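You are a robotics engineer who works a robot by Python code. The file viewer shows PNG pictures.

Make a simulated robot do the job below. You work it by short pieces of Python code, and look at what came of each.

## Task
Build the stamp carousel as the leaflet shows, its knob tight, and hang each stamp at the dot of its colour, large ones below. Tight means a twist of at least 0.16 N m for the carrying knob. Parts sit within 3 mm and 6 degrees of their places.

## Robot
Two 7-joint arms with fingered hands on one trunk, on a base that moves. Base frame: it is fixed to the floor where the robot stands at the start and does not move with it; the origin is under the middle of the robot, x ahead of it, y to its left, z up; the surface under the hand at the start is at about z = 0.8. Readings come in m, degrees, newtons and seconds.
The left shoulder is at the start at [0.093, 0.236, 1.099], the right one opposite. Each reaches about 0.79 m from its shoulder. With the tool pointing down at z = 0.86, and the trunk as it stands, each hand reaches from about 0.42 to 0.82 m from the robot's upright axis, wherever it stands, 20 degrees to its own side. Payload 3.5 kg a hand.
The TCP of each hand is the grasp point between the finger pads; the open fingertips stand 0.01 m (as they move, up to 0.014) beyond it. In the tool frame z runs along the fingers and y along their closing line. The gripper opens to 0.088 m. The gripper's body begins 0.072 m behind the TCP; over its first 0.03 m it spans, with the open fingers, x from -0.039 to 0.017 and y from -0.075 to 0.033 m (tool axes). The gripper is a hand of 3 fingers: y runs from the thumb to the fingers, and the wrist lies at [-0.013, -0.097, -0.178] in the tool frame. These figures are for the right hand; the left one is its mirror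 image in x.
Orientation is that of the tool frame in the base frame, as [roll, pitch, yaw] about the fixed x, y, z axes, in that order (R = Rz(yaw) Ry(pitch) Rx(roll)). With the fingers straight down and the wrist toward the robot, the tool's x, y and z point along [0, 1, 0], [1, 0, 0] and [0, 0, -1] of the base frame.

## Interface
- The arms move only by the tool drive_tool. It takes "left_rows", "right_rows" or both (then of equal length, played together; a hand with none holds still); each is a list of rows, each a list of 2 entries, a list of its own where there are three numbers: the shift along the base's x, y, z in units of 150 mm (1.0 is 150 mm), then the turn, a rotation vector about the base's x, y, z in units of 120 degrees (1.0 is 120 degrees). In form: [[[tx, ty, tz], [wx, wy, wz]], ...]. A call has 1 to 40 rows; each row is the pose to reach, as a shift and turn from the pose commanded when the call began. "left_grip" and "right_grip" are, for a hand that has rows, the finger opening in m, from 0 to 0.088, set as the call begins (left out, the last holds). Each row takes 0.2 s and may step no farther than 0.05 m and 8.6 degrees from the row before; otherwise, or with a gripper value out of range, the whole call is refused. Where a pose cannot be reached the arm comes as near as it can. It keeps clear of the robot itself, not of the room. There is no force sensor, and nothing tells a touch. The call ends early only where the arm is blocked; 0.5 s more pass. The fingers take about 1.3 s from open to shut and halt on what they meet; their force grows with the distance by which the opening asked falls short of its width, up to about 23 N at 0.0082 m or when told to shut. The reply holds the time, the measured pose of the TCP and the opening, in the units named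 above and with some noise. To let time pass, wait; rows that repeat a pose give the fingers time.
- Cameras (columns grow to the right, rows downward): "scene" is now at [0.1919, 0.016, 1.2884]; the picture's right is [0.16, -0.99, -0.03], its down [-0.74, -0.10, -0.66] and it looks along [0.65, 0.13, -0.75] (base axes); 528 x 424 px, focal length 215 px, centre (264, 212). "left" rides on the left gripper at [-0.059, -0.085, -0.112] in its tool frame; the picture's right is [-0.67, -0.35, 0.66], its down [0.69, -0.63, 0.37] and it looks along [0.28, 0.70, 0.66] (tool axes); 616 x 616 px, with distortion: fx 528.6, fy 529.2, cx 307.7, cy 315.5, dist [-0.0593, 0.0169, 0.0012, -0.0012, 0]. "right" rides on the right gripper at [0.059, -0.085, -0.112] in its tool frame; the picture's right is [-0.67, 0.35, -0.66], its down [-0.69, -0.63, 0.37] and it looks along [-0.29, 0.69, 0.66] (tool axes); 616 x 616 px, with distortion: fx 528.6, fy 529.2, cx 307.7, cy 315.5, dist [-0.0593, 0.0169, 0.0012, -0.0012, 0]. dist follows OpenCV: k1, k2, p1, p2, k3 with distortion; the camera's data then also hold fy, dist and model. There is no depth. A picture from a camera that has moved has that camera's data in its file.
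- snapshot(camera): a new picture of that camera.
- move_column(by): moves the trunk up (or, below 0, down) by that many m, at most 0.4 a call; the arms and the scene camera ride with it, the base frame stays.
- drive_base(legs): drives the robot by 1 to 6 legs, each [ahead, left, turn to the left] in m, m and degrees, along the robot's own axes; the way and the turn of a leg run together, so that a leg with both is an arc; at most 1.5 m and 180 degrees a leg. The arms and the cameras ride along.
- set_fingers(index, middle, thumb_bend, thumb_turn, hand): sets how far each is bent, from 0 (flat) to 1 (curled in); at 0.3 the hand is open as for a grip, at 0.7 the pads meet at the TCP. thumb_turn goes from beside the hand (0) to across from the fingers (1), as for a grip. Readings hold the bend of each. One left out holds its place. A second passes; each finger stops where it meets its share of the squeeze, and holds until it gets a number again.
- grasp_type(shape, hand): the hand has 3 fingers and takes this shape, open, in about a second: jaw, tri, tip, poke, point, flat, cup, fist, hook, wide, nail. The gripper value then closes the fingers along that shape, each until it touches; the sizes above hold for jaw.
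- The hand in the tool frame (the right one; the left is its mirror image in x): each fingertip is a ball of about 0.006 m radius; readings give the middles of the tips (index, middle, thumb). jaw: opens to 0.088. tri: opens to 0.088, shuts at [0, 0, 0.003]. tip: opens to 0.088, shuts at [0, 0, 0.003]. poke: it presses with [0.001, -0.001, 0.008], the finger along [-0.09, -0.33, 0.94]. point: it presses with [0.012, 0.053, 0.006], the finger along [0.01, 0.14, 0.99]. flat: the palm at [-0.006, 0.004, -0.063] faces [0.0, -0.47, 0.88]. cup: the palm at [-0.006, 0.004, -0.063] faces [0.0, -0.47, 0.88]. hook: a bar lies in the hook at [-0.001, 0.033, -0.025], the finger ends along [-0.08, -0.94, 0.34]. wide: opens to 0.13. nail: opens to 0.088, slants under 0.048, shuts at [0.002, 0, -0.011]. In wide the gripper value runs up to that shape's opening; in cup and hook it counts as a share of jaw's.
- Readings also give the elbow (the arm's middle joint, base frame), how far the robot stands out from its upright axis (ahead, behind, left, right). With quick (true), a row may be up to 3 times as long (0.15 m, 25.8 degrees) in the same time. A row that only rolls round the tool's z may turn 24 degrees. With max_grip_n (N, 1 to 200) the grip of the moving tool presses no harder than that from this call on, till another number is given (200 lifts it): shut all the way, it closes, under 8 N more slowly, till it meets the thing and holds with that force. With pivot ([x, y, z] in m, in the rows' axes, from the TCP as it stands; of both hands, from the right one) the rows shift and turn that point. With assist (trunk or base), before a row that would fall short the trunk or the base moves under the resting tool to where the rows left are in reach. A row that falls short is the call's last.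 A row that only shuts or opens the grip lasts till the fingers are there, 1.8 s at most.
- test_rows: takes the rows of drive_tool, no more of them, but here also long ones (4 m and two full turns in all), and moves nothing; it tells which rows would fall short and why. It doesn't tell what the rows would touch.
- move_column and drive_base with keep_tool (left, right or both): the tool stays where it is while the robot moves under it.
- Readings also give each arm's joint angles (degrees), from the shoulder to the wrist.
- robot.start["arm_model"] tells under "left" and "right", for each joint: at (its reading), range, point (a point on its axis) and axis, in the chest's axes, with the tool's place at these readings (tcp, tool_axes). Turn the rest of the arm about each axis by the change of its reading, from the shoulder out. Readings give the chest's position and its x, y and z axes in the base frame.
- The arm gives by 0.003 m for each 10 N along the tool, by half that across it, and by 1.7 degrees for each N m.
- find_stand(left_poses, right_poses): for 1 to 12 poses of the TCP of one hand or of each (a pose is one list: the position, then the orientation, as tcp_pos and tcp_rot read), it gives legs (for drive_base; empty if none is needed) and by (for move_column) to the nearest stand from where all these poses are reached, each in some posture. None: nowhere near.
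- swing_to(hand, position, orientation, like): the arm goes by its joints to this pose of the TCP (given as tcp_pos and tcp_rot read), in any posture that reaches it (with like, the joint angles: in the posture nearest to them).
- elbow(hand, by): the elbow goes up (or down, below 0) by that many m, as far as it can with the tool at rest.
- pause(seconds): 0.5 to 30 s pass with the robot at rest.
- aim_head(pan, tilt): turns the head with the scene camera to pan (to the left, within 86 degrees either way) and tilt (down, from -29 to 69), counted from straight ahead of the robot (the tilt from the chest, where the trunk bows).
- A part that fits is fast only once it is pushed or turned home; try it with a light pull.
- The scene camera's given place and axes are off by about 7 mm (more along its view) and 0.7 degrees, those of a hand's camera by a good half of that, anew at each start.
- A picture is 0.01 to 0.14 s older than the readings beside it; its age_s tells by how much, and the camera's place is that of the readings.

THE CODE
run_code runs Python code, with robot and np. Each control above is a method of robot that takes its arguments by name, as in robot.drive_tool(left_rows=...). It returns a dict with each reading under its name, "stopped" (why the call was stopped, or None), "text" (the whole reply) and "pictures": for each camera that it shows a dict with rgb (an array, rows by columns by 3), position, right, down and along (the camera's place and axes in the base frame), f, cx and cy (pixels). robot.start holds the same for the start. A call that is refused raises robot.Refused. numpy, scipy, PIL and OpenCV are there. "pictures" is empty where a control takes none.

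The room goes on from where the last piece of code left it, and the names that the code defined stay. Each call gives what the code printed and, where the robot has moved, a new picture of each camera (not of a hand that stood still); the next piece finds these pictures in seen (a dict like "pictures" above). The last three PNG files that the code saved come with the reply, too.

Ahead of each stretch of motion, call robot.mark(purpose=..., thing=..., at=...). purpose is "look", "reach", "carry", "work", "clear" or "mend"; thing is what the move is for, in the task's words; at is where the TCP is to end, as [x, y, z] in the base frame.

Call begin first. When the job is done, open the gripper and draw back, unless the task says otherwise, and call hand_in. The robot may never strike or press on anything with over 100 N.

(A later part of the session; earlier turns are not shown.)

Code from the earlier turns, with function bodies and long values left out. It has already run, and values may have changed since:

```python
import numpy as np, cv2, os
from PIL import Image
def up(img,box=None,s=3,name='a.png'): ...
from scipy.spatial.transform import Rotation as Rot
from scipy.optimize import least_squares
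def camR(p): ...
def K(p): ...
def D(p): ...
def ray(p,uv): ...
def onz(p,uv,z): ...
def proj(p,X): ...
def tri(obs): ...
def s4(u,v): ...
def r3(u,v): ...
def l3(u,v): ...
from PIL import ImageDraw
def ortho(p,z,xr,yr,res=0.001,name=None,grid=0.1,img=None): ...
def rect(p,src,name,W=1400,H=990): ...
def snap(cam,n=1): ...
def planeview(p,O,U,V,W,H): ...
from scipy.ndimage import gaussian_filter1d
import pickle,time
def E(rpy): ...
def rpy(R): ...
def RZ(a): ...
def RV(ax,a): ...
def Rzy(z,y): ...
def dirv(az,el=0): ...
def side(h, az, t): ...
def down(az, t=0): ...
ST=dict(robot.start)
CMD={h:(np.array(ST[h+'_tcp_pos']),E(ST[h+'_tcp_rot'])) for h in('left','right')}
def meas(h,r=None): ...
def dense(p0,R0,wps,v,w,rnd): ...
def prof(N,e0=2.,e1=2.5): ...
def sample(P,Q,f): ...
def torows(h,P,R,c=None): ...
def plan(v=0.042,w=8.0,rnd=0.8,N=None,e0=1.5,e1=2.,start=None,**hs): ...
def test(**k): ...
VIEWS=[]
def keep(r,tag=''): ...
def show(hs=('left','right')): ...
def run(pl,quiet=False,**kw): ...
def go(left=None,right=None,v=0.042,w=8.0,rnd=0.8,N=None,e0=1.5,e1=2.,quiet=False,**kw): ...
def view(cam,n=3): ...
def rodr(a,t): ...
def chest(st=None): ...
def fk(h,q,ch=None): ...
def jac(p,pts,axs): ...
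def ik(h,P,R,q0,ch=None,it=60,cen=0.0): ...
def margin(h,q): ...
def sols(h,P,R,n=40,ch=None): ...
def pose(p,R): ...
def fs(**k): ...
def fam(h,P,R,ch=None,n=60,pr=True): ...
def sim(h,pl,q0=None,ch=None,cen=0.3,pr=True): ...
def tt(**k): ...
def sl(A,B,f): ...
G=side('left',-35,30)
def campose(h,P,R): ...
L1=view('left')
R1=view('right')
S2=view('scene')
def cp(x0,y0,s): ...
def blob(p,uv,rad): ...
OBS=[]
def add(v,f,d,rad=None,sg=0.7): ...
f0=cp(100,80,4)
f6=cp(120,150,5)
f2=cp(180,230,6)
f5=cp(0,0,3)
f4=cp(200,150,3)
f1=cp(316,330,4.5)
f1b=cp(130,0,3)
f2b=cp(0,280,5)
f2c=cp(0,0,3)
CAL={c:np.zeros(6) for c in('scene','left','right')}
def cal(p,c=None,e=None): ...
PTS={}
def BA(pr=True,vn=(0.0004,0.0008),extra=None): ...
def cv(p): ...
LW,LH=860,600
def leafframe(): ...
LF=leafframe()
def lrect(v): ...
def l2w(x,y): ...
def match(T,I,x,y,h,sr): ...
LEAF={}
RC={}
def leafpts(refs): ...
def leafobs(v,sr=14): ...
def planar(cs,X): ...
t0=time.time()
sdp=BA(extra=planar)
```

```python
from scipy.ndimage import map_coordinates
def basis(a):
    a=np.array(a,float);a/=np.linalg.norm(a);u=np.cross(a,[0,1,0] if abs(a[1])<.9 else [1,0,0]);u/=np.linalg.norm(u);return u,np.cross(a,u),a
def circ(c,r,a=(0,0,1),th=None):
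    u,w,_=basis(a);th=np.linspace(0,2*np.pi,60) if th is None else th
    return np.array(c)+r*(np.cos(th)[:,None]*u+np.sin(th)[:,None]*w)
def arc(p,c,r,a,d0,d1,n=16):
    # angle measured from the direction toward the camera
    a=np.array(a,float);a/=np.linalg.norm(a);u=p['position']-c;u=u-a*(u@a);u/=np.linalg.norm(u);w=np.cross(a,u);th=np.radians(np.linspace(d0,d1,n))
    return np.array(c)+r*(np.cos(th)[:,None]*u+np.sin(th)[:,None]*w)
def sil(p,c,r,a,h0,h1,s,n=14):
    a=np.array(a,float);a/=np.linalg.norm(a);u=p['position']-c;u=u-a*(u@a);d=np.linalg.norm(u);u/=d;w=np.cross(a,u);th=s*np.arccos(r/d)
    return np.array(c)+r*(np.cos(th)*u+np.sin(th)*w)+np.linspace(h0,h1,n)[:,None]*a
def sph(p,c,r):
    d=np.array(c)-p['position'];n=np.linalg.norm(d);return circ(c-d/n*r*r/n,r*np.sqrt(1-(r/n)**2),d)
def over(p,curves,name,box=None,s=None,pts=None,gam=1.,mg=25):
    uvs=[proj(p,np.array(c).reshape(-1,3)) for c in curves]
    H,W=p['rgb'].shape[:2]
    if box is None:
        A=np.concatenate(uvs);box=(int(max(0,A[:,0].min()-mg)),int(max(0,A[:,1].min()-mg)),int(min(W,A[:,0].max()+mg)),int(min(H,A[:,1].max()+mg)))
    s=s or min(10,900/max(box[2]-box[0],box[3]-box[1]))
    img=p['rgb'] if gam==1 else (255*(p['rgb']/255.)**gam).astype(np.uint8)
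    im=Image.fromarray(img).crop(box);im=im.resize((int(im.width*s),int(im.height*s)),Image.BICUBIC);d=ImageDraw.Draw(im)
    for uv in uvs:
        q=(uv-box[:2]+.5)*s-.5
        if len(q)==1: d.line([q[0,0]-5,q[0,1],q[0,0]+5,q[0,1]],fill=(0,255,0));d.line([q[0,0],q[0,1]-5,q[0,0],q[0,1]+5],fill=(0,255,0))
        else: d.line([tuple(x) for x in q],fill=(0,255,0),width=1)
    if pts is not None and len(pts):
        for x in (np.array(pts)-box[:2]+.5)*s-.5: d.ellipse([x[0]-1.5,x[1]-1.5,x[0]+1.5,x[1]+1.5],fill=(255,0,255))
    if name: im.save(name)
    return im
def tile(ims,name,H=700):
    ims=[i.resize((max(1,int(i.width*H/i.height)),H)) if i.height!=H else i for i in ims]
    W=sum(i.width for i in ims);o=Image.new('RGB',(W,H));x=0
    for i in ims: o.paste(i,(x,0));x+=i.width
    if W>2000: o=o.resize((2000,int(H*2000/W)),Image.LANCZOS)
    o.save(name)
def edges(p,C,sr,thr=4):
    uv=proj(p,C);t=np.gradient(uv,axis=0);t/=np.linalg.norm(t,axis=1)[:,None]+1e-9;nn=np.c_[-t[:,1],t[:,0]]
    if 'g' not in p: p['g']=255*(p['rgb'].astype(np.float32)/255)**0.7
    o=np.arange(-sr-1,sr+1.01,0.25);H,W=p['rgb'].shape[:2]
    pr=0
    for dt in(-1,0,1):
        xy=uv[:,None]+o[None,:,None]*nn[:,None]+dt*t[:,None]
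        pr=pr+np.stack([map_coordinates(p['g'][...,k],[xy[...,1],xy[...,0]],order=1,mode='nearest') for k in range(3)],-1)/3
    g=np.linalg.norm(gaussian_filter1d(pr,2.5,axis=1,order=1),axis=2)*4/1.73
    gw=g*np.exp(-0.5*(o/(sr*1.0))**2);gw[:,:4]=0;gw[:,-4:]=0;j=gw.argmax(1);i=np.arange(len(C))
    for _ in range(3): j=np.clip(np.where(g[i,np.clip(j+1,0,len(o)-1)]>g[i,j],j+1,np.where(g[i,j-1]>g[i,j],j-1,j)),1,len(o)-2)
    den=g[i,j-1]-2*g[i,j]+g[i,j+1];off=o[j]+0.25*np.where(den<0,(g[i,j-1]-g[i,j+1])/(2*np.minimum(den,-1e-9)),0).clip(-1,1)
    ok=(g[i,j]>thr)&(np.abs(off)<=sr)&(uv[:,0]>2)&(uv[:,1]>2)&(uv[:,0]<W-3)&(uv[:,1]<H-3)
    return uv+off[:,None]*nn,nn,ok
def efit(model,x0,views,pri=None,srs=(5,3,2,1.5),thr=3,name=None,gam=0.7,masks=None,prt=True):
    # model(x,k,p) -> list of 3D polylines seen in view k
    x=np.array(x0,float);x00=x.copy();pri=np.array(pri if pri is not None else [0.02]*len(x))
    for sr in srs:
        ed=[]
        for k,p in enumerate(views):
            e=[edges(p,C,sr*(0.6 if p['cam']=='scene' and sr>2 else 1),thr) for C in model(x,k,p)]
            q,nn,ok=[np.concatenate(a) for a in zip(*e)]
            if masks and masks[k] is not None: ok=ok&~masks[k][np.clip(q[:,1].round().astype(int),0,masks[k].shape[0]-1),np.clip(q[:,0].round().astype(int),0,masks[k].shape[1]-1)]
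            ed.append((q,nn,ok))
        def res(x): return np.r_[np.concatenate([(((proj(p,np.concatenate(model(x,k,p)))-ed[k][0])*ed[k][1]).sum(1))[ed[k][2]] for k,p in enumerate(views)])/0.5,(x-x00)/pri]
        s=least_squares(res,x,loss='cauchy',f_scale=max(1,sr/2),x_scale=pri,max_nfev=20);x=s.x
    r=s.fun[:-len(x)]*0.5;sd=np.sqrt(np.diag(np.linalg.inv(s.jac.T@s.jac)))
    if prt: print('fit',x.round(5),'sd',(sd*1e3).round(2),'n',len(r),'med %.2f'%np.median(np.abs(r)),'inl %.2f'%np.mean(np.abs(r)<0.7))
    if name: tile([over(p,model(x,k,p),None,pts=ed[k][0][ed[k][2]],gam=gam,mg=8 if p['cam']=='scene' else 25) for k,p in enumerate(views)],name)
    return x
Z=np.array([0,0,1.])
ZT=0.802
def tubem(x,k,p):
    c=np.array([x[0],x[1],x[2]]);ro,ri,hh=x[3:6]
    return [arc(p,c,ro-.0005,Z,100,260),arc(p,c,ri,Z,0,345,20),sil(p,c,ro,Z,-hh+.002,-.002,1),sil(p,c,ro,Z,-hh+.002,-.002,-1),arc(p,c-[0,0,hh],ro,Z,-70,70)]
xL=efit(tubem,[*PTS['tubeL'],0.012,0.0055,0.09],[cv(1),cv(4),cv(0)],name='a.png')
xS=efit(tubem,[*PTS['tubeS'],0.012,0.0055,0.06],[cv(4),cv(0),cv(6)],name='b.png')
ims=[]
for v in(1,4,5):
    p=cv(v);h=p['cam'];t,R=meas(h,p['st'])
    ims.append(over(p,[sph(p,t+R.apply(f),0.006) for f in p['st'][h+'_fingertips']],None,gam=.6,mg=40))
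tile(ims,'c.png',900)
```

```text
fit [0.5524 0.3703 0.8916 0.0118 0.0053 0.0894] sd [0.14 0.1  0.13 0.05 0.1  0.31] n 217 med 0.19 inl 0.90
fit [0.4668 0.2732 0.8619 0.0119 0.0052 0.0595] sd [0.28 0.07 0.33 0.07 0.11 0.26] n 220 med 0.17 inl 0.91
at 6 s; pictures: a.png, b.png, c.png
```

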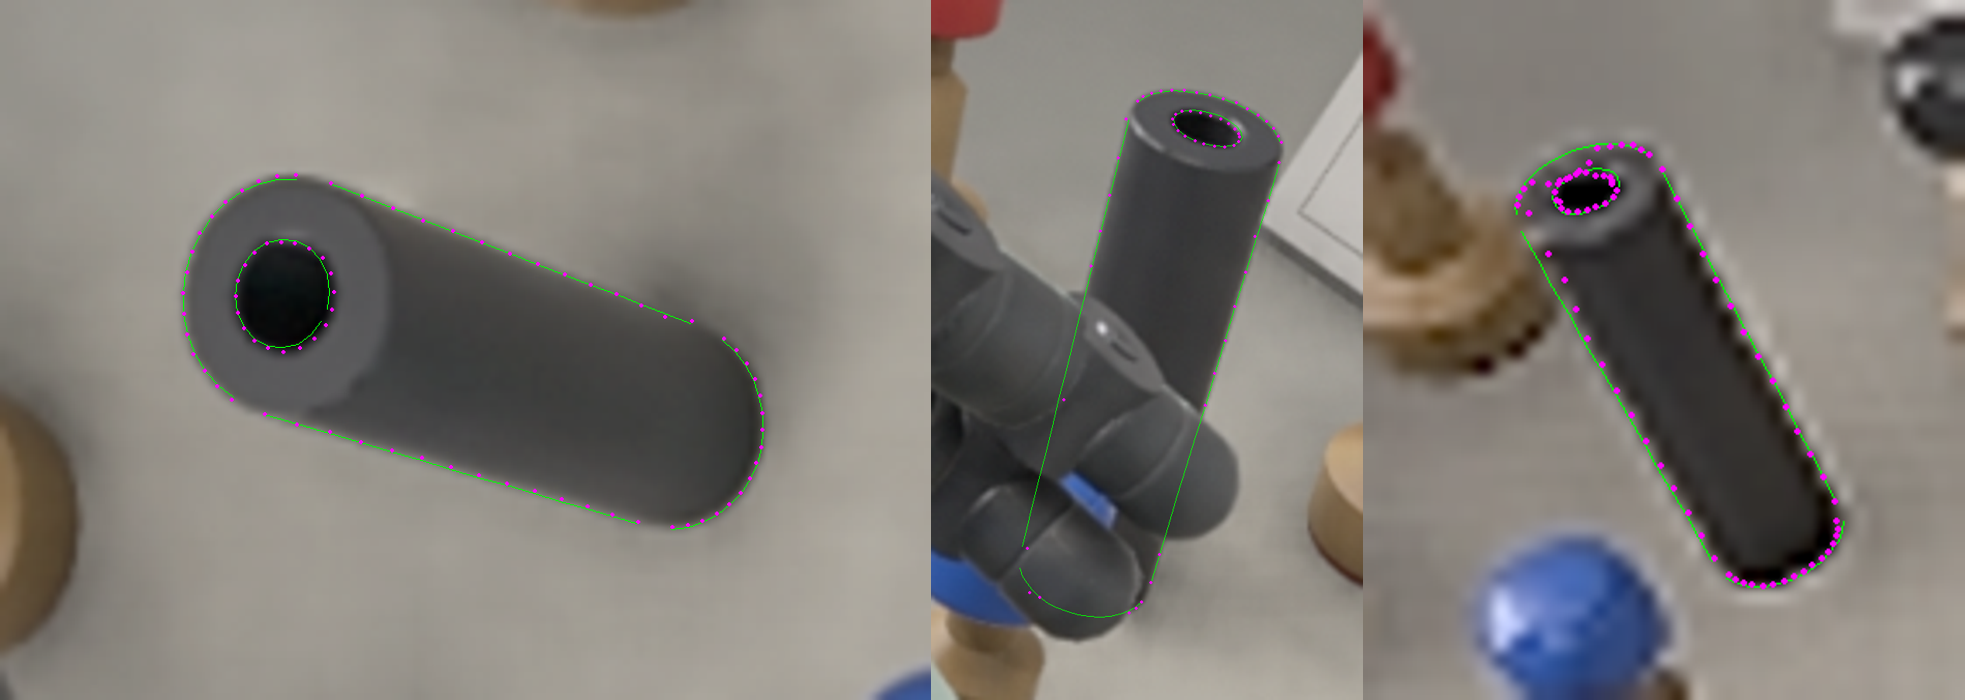

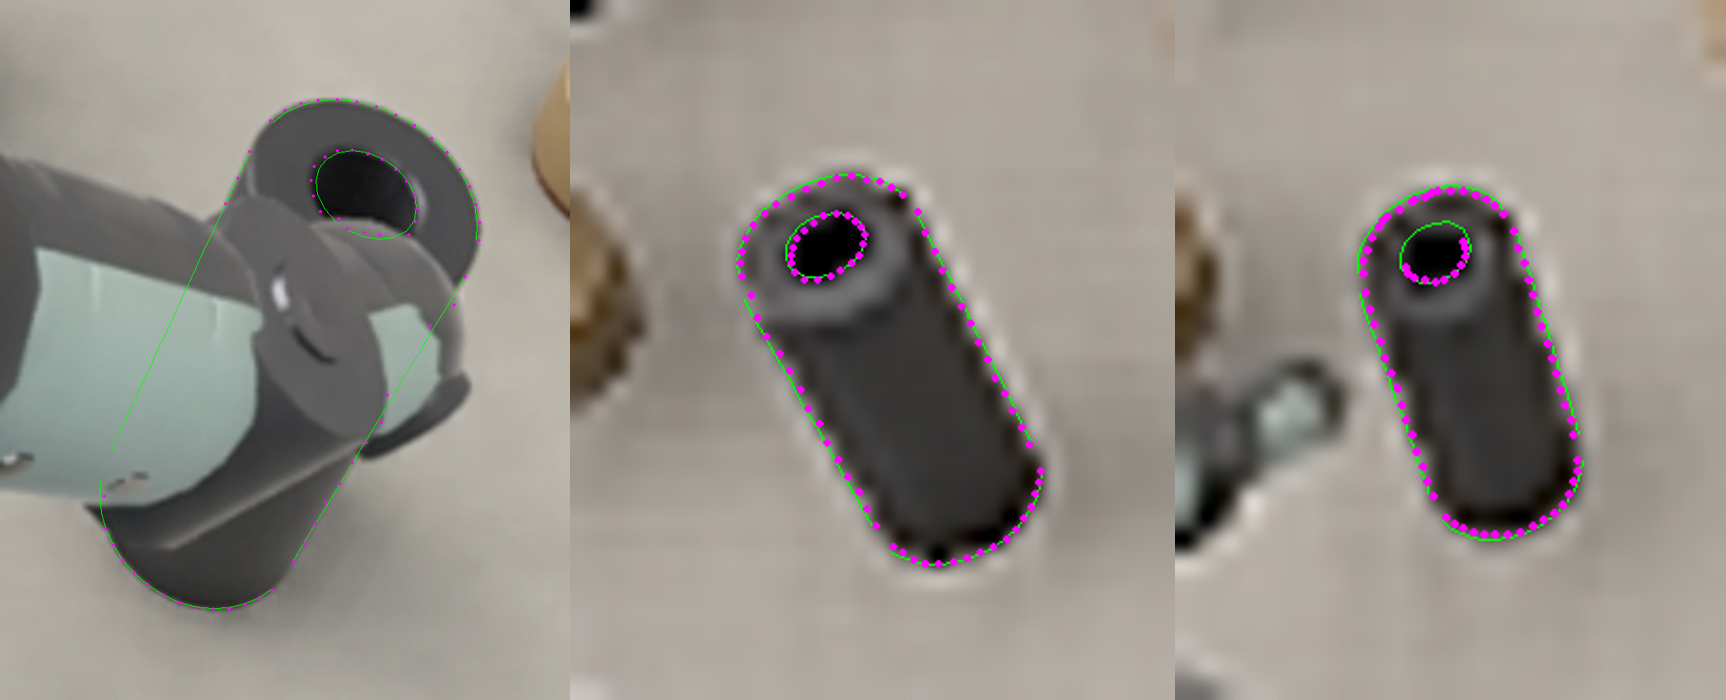

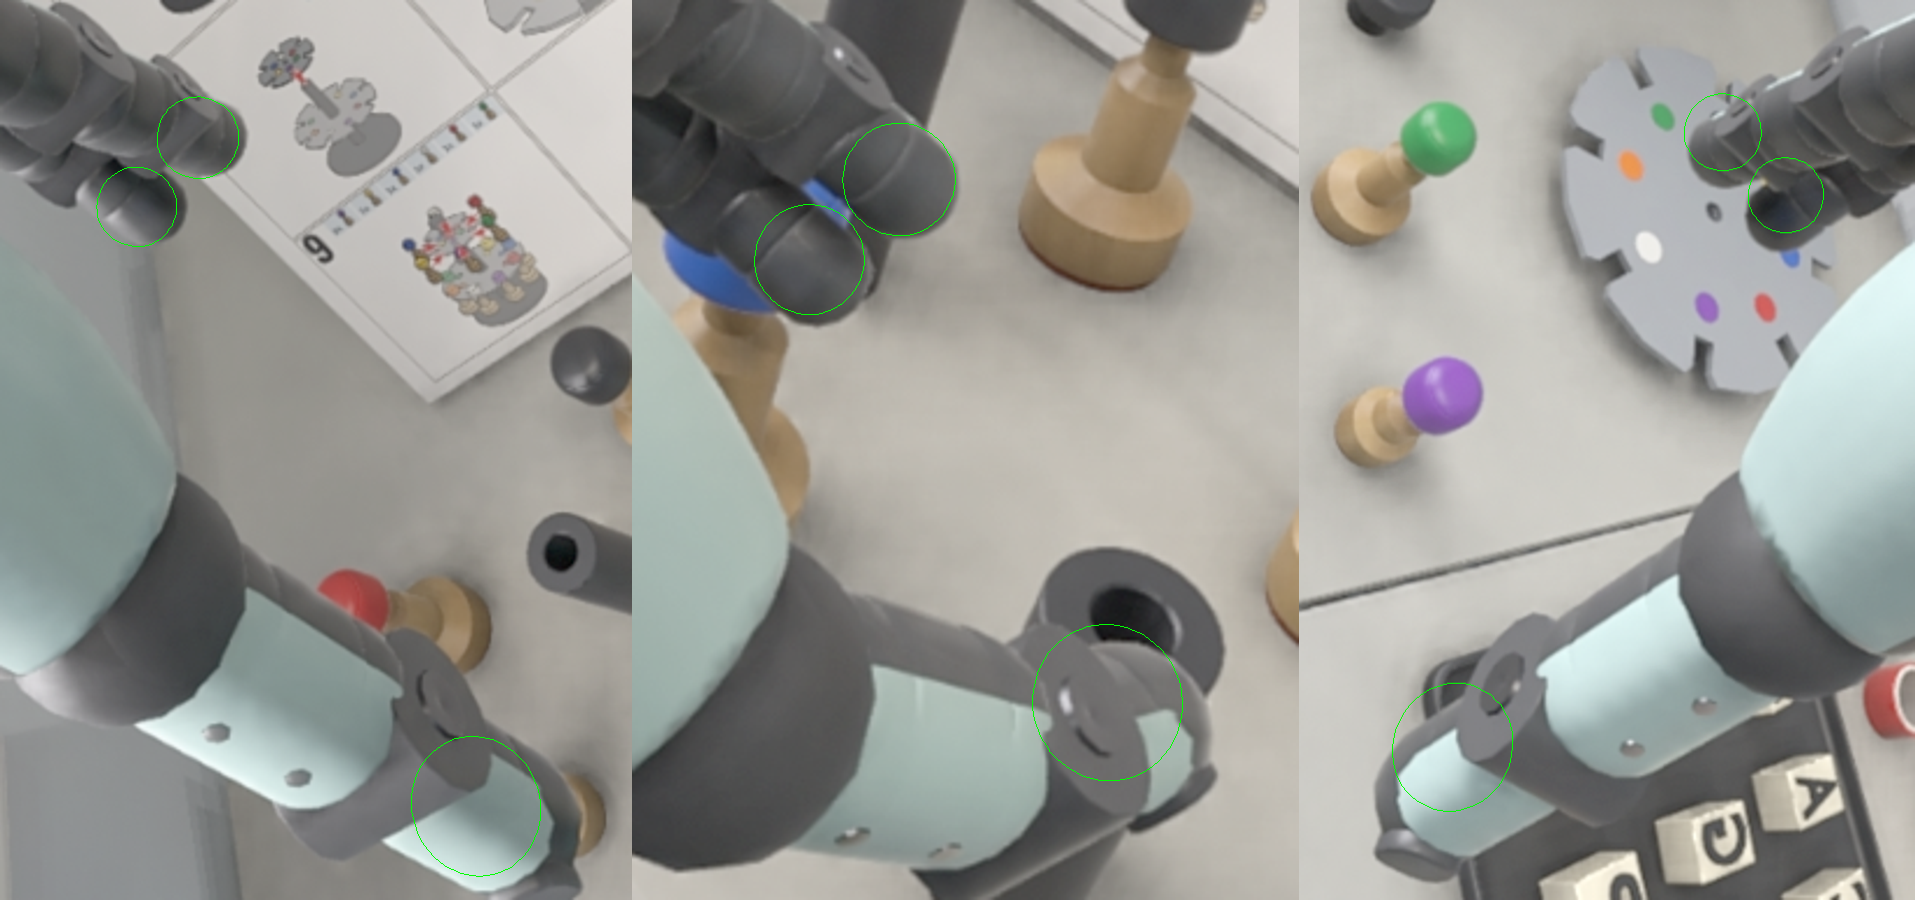

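```python
TIPO=[]
def tipobs(v,uv0s):
    p=VIEWS[v];h=p['cam'];t,R=meas(h,p['st']);ims=[]
    for k,uv0 in enumerate(uv0s):
        c=t+R.apply(p['st'][h+'_fingertips'][k]);d=np.linalg.norm(c-cv(p)['position']);q=cv(p)
        a0=20 if h=='left' else 160
        def mdl(x,kk,pp):
            cc=q['position']+ray(q,x[:2])*d;th=np.radians(np.linspace(a0-75,a0+75,20))+(0.35 if h=='left' else -0.35)
            dd=ray(q,x[:2]);u=q['right']-dd*(dd@q['right']);u/=np.linalg.norm(u);w=np.cross(dd,u)
            return [cc+x[2]*(np.cos(th)[:,None]*u+np.sin(th)[:,None]*w)]
        x=efit(mdl,[*uv0,0.006],[q],pri=[10,10,.0003],srs=(4,3,2),prt=False)
        ims.append(over(q,mdl(x,0,q),None,gam=.6));TIPO.append((v,k,c,x[:2]));print(v,k,x,proj(q,c))
    return ims
ims=tipobs(1,[(276,290),(253,320)])+tipobs(4,[(298,327),(269,355)])+tipobs(5,[(331,291),(354,319)])
tile(ims,'a.png',330)
def extra(cs,X):
    r=[planar(cs,X)];by={}
    for v,k,c,uv in TIPO:
        p=VIEWS[v];e=proj(cal(p,cs[p['cam']]),c)-uv;r.append(e/4)
        if v in(1,5): by[(p['cam'],k)]=e*[-1 if p['cam']=='right' else 1,1]
    for k in(0,1): r.append((by[('left',k)]-by[('right',k)])/1.5)
    return np.concatenate(r)
sdp=BA(extra=extra)
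def postm(x,k,p):
    c=np.array([x[0],x[1],x[2]]);a=np.array([x[5],x[6],1.])
    cs=[sil(p,c,x[3],a,-0.2,-0.022,1,30),sil(p,c,x[3],a,-0.2,-0.022,-1,30)]
    if p['cam']!='scene': cs+=[arc(p,c,x[4],a,110,250)]
    return cs
xP=efit(postm,[*PTS['post'],0.005,0.0035,0,0],[cv(2),cv(5),cv(0),cv(6)],pri=[.02]*5+[.001,.001],name='b.png')
def basem(x,k,p): return [arc(p,np.array(x[:3]),x[3],Z,100,260,30),arc(p,np.array([x[0],x[1],x[4]]),x[3],Z,-70,70,30)]
xB=efit(basem,[xP[0],xP[1],0.81,0.082,0.802],[cv(2),cv(5),cv(0),cv(6)],srs=(10,6,3,2),name='c.png')
xS=efit(tubem,xS,[cv(4),cv(0),cv(6)]);xL=efit(tubem,xL,[cv(1),cv(4),cv(0)])
```

```text
1 0 [277.8028 290.7939   0.0058] [273.9632 291.3682]
1 1 [252.2533 320.1733   0.0059] [247.9603 320.7614]
4 0 [299.3984 327.9138   0.0056] [297.1228 326.115 ]
4 1 [269.6304 355.9954   0.0061] [267.4707 352.6031]
5 0 [329.6054 290.7192   0.0059] [328.3052 283.0491]
5 1 [353.5562 319.0312   0.0057] [355.6932 310.3022]
scene [-4.4 -2.4  3.2] [ 0.32 -0.45  0.18] sd [1.6 1.5 1.5] [0.12 0.13 0.12]
left [1.4 3.2 3.1] [0.03 0.13 0.13] sd [0.7 0.7 1.5] [0.12 0.14 0.11]
right [ 0.9  1.1 -4.5] [-0.62  0.15 -0.19] sd [0.7 0.7 1.5] [0.13 0.13 0.1 ]
0 scene 76 rms 0.13 e [ 0.1 -0.  -0.2] [0.01 0.01 0.01] []
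1 left 42 rms 0.13 e [ 0.   0.2 -0. ] [-0.02  0.01  0.02] []
2 right 27 rms 0.12 e [-0.4  0.1 -0. ] [-0.01 -0.02  0.01] []
4 left 18 rms 0.15 e [ 0.1 -0.3  0. ] [ 0.02 -0.   -0.02] []
5 right 30 rms 0.25 e [ 0.4  0.2 -0. ] [-0.02  0.02 -0.01] []
6 scene 76 rms 0.12 e [-0.1  0.   0.2] [-0.   -0.01 -0.  ] []
fit [ 0.4286 -0.0687  1.0476  0.0049  0.0039  0.0007  0.0062] sd [0.08 0.07 0.19 0.04 0.11 1.   1.  ] n 216 med 0.20 inl 0.90
fit [ 0.4285 -0.0696  0.8131  0.0796  0.8044] sd [0.21 0.14 0.46 0.24 1.34] n 163 med 0.10 inl 0.98
fit [0.4677 0.2742 0.8608 0.0119 0.0051 0.0595] sd [0.28 0.07 0.33 0.07 0.1  0.26] n 219 med 0.17 inl 0.92
fit [0.5533 0.3713 0.8905 0.0118 0.0053 0.0896] sd [0.15 0.1  0.13 0.06 0.11 0.36] n 216 med 0.22 inl 0.92
at 6 s; pictures: a.png, b.png, c.png
```

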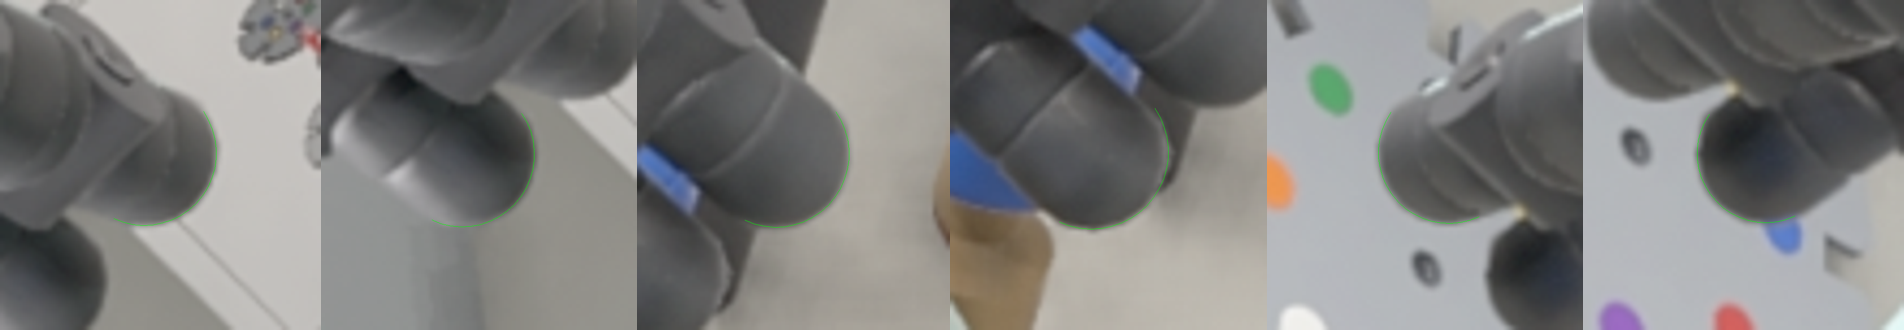

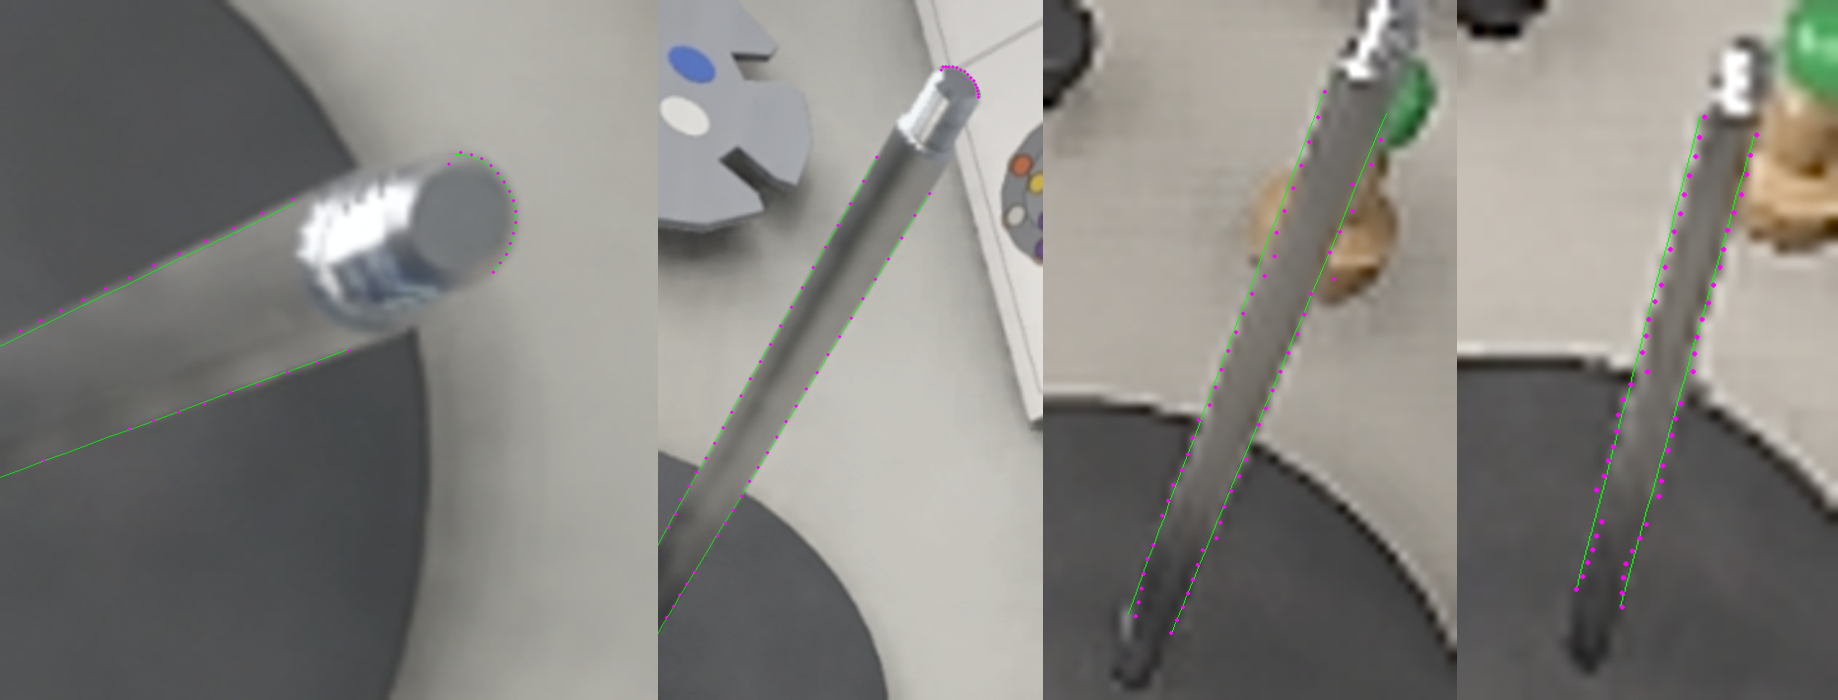

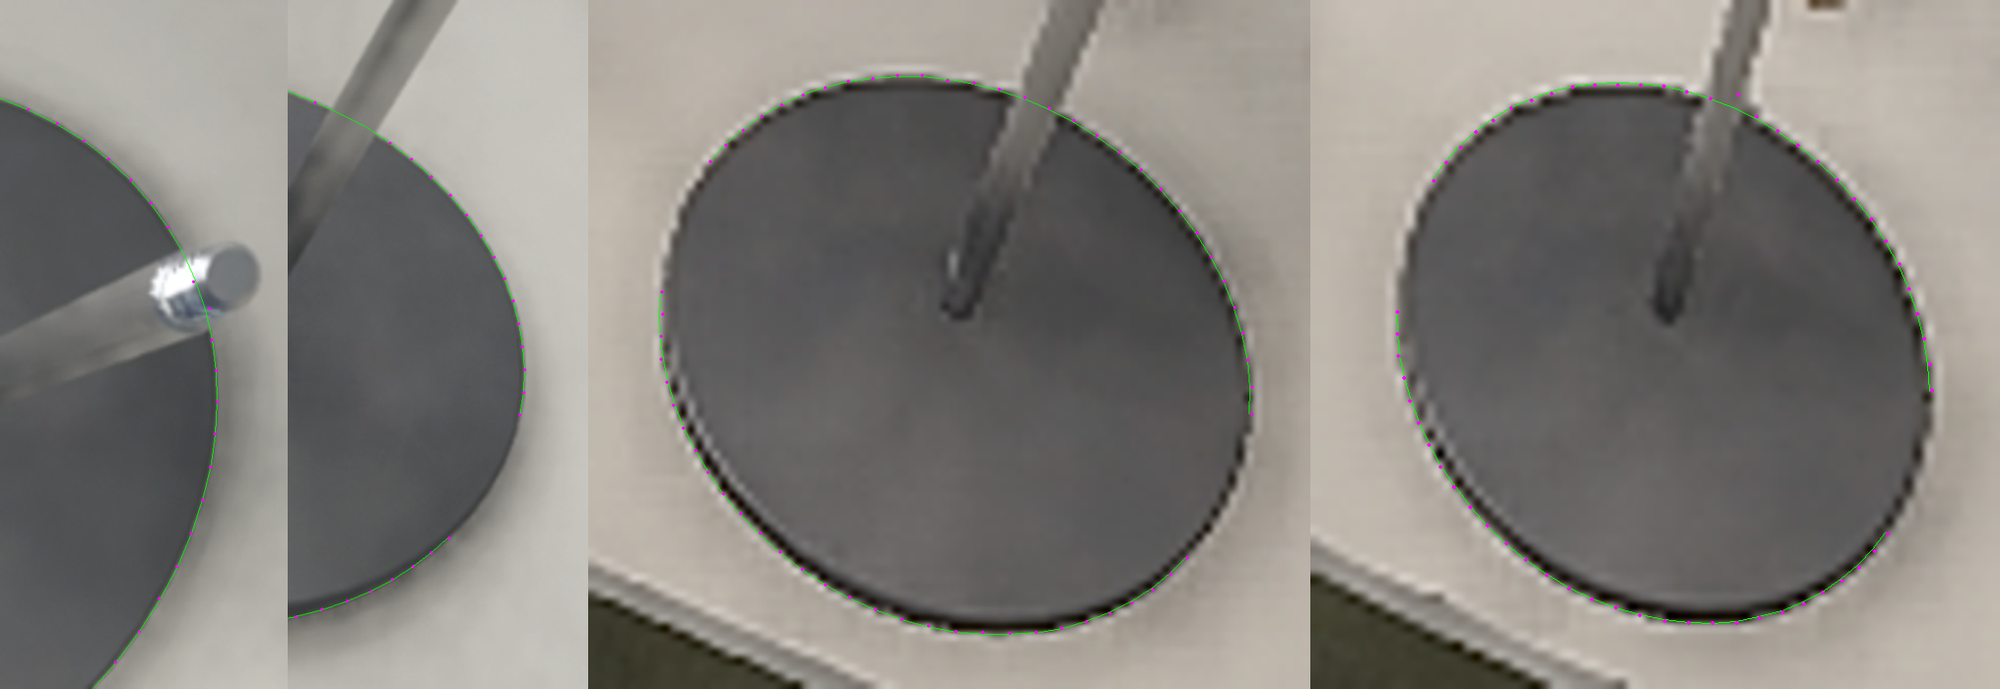

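```python
ZT=0.801
def sync(*hs):
    for h in hs or CMD: CMD[h]=meas(h)
sync('left')
g=np.array([xS[0],xS[1],0.840])-0.001*dirv(-35)
robot.mark(purpose='reach',thing='short spacer',at=g.tolist())
r=go(left=[(g-0.03*dirv(-35,-45),G),(g,G)],v=0.025,e1=3)
L2=view('left');S3=view('scene')
p=cv(L2);t,R=meas('left')
over(p,tubem(xS,0,p)+[sph(p,t+R.apply(f),0.006) for f in ST['left_fingertips']],'a.png',gam=.6);
print([ (t+R.apply(f)).round(4) for f in ST['left_fingertips']])
```

```text
6 rows
left [0.4675 0.2743 0.8409] [-179.6, 60.1, 145.4] open 0.0494 err mm [ 0.6 -0.4  0.9] deg [-0.22  0.03  0.05] q [-3.8, 32.1, -22.0, 103.0, -19.6, -39.3, 145.7] elb [0.0167, 0.389, 0.9784]
t 7.9 chest [-0.0128, 0.0005, 1.2396] [ 0.998  0.    -0.055] base [0.0009, -0.0033, -0.0]
[array([0.4894, 0.296 , 0.8429]), array([0.484 , 0.301 , 0.8309]), array([0.4508, 0.2474, 0.8401])]
at 8 s; pictures: scene, left, a.png
```

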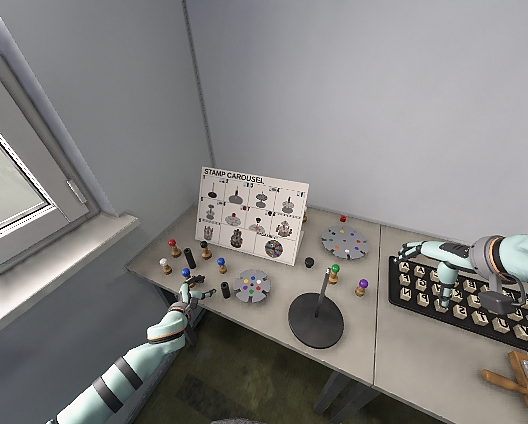

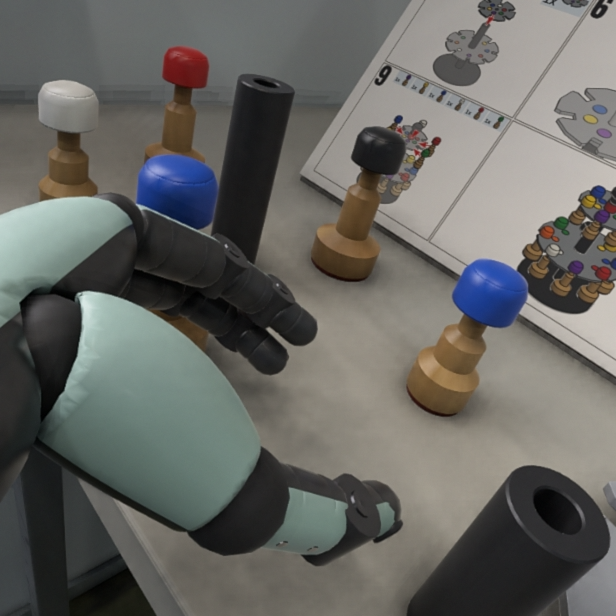

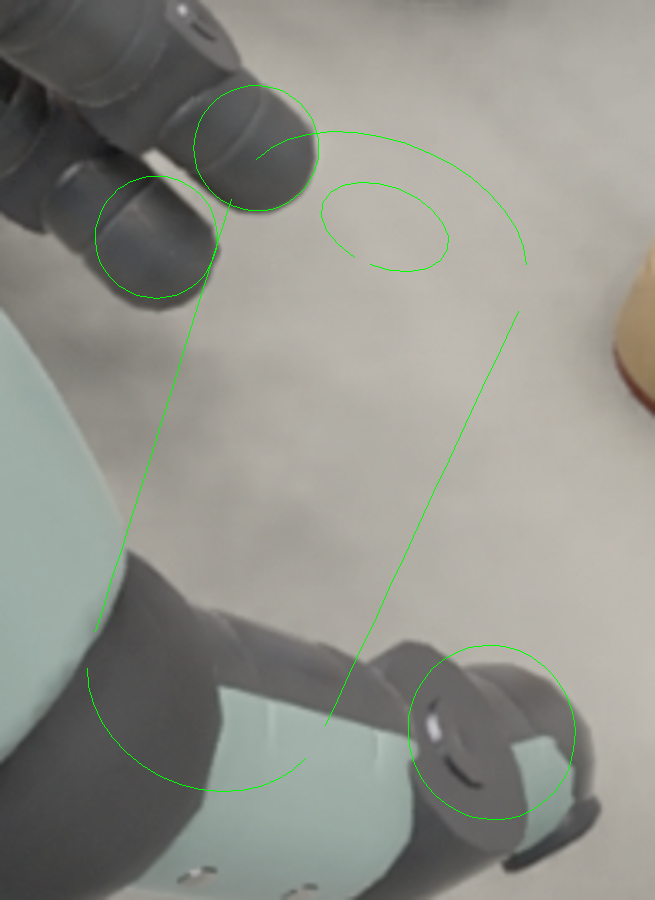

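```python
print(leafobs(L2['id']),leafobs(S3['id']))
OBS.append((L2['id'],'tubeL',np.array([266.,82.]),1.5))
sdp=BA(extra=extra)
c0=onz(cv(L2),(558,510),0.861);print(c0)
xS2=efit(tubem,[*c0,0.012,0.0053,0.06],[cv(L2),cv(S3)],pri=[.02,.02,.002,.0003,.0005,.001],srs=(8,5,3,2),name='a.png')
tile([Image.fromarray(v['rgb']).crop((170,240,300,330)).resize((910,630),Image.BICUBIC) for v in(S2,S3)],'b.png',630)
for n in('Sblue','Swhite','Sred','Sgreen','Spurple','Syellow','Sh'):
    uv=blob(S3,proj(cv(S3),PTS[n]+[0.002,-0.003,0]),2.5);print(n,((onz(cv(S3),uv,PTS[n][2])-PTS[n])*1e3).round(1))
```

```text
8 53
scene [-4.5 -2.3  3.5] [ 0.32 -0.44  0.17] sd [1.5 1.4 1.4] [0.11 0.12 0.11]
left [1.3 3.  3.5] [0.02 0.14 0.12] sd [0.7 0.6 1.4] [0.11 0.13 0.11]
right [ 0.9  1.  -4.2] [-0.63  0.16 -0.2 ] sd [0.7 0.7 1.5] [0.12 0.12 0.1 ]
0 scene 76 rms 0.14 e [ 0.1 -0.1 -0.2] [0.01 0.01 0.01] []
1 left 42 rms 0.13 e [ 0.1  0.2 -0. ] [-0.01  0.02  0.03] []
2 right 27 rms 0.12 e [-0.4  0.1 -0. ] [-0.01 -0.02  0.01] []
4 left 18 rms 0.14 e [ 0.1 -0.1  0. ] [0.01 0.   0.  ] []
5 right 30 rms 0.26 e [ 0.4  0.3 -0. ] [-0.02  0.02 -0.01] []
6 scene 76 rms 0.12 e [-0.1  0.   0.2] [-0.   -0.01 -0.  ] []
7 left 9 rms 0.26 e [-0.1 -0.3  0.1] [ 0.01 -0.01 -0.03] []
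8 scene 53 rms 0.08 e [-0.1  0.   0.1] [-0.01 -0.01 -0.01] []
[0.4618 0.213  0.861 ]
fit [0.4625 0.2128 0.8603 0.012  0.0055 0.0587] sd [0.36 0.11 0.32 0.05 0.04 0.55] n 138 med 0.21 inl 0.80
Sblue [-0.  -0.1  0. ]
Swhite [-0.6 -0.3  0. ]
Sred [0.4 0.2 0. ]
Sgreen [-0.2  0.2  0. ]
Spurple [-0.3 -0.1  0. ]
Syellow [-0.2 -0.   0. ]
Sh [ 0.1  0.3 -0. ]
at 8 s; pictures: a.png, b.png
```

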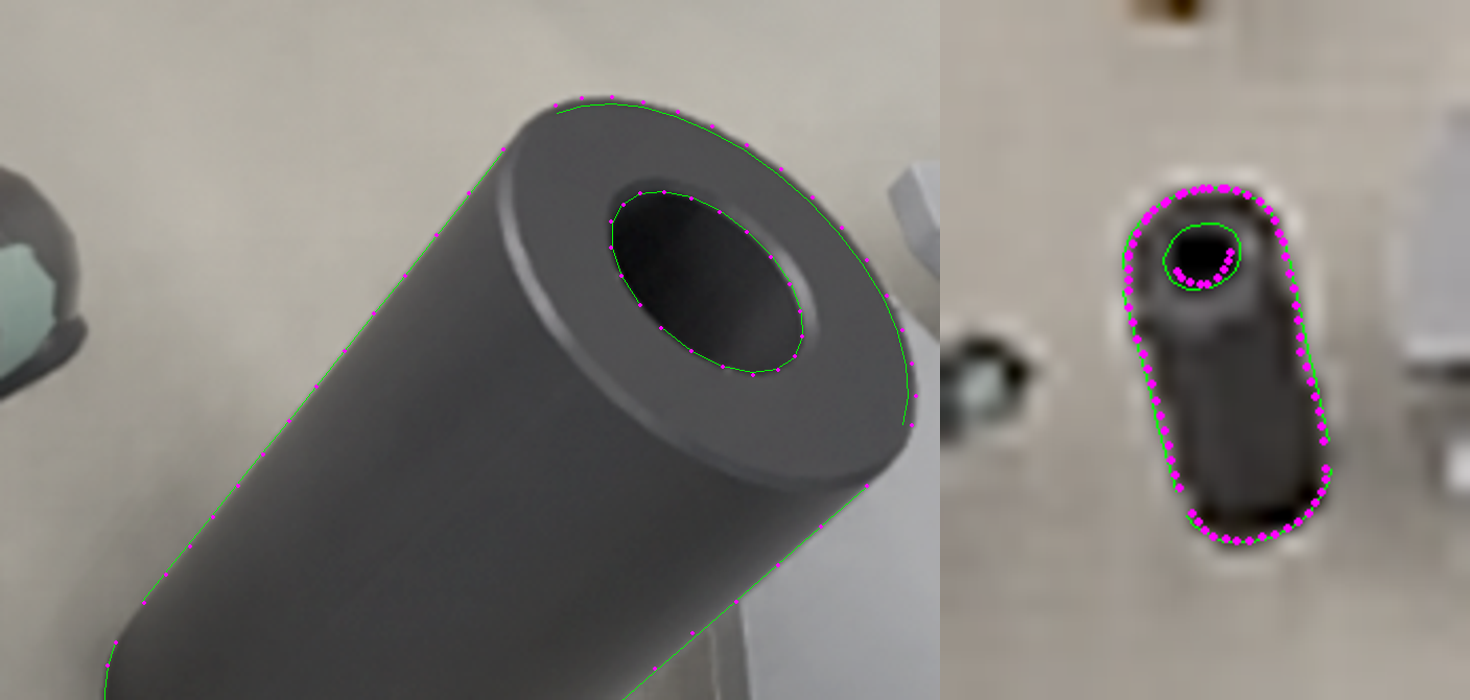

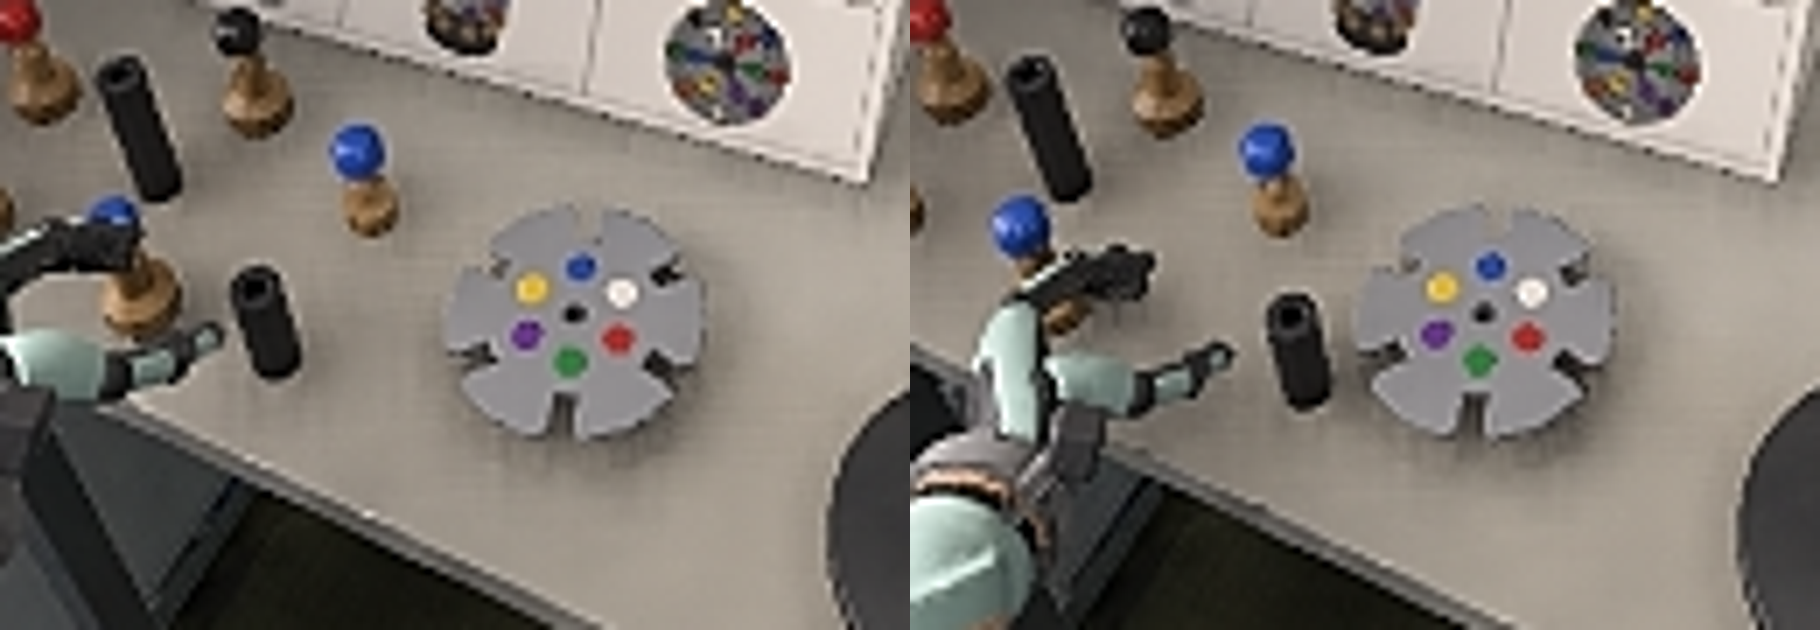

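```python
sync('left');G=side('left',-45,30)
g=np.array([xS2[0],xS2[1],0.841])-0.001*dirv(-45)
robot.mark(purpose='mend',thing='short spacer',at=g.tolist())
r=go(left=[(g-0.04*dirv(-45,-10),G),(g,G)],v=0.022,rnd=0.5,e1=2.5)
L3=view('left');S4=view('scene')
p=cv(L3);t,R=meas('left')
over(p,tubem(xS2,0,p)+[sph(p,t+R.apply(f),0.006) for f in ST['left_fingertips']],'a.png',gam=.6);
```

```text
6 rows
left [0.4618 0.2146 0.8412] [179.4, 60.1, 134.6] open 0.0494 err mm [0.  1.1 0.2] deg [ 0.14 -0.28  0.12] q [-1.1, 33.3, -28.8, 104.0, -19.0, -36.3, 142.4] elb [0.0325, 0.3947, 0.9734]
t 9.7 chest [-0.0123, -0.0004, 1.2396] [ 0.998  0.    -0.055] base [0.0009, -0.0033, -0.0]
at 10 s; pictures: scene, left, a.png
```

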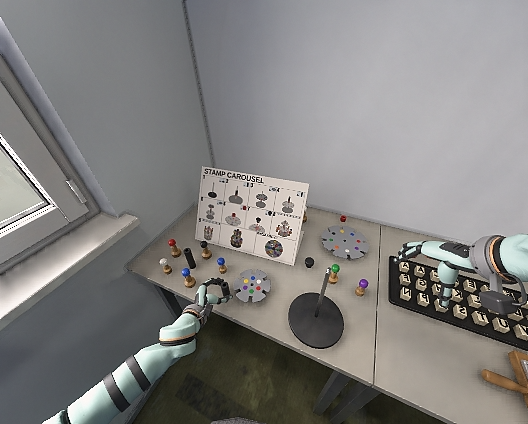

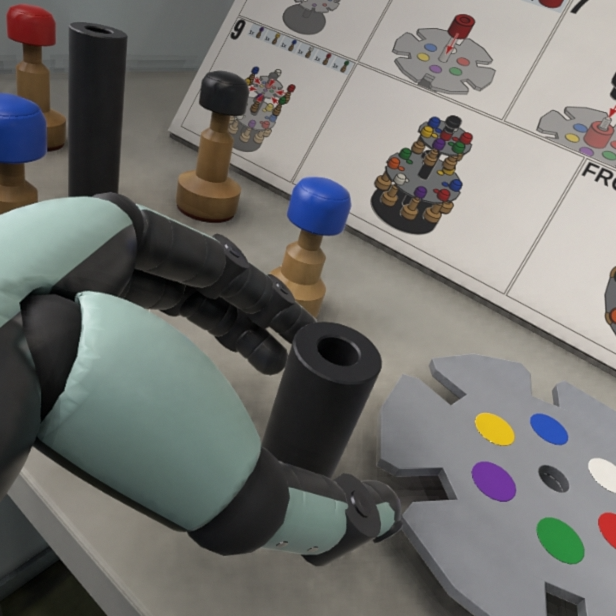

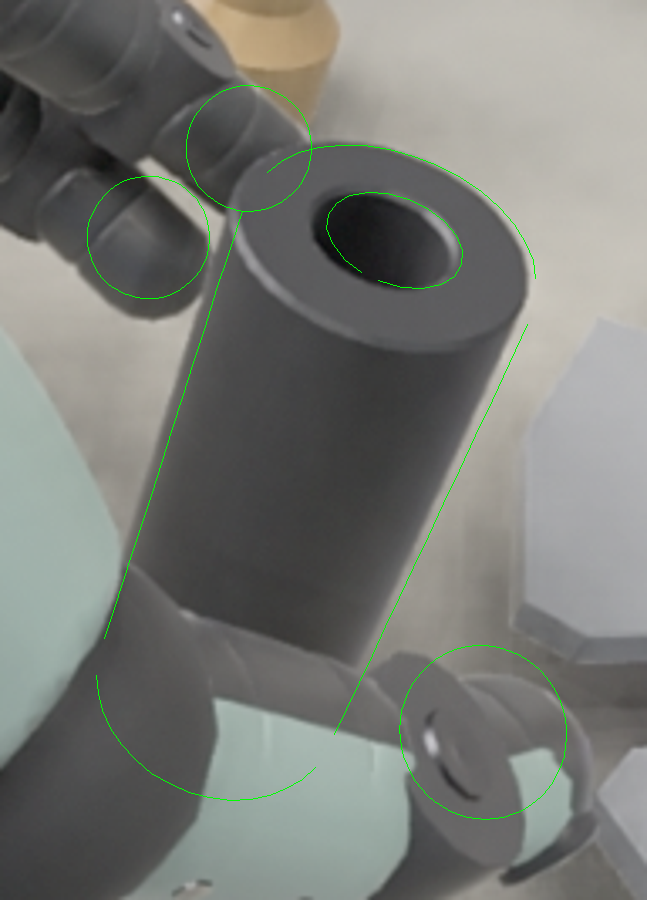

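```python
robot.mark(purpose='reach',thing='short spacer',at=CMD['left'][0].tolist())
def grip(h,op,n=None,rows=1):
    kw={h+'_rows':[[[0,0,0],[0,0,0]]]*rows,h+'_grip':op}
    if n: kw['max_grip_n']=n
    r=robot.drive_tool(**kw);keep(r);print('t',ST['t'],'opening',ST[h+'_opening'],ST[h+'_fingertips'],r['stopped']);return r
r=grip('left',0.0,12)
L4=view('left')
for p in VIEWS:
    if p['cam']!='scene':
        t,R=meas(p['cam'],p['st']);print(p['id'],p['cam'],(R.inv().apply(p['position']-t)*1e3).round(1),(R.inv()*Rot.from_matrix(camR(p))).as_euler('xyz',degrees=True).round(2))
show(('left',))
```

```text
t 11.4 opening 0.018 [[-0.0044, 0.0119, 0.0042], [0.0096, 0.0142, 0.0034], [-0.0005, -0.0183, 0.002]] None
1 left [ -59.7  -86.1 -111.9] [  29.08  -41.03 -152.46]
2 right [  60.7  -84.7 -113.1] [ 28.92  41.06 152.34]
4 left [ -58.2  -86.1 -111.9] [  29.08  -40.97 -152.43]
5 right [  60.3  -86.3 -111.7] [ 28.96  41.   152.45]
7 left [ -58.8  -86.2 -112.1] [  28.99  -41.04 -152.4 ]
9 left [ -59.   -87.1 -113.1] [  28.74  -40.85 -152.42]
11 left [ -59.1  -87.  -113. ] [  28.74  -40.88 -152.41]
left [0.4616 0.2141 0.8408] [179.4, 60.1, 134.6] open 0.018 err mm [-0.2  0.6 -0.2] deg [ 0.14 -0.28  0.12] q [-1.1, 33.2, -28.8, 104.0, -19.2, -36.3, 142.4] elb [0.0325, 0.3947, 0.9734]
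t 11.4 chest [-0.0123, -0.0005, 1.2396] [ 0.998  0.    -0.055] base [0.0009, -0.0033, -0.0]
at 11 s; pictures: scene, left
```

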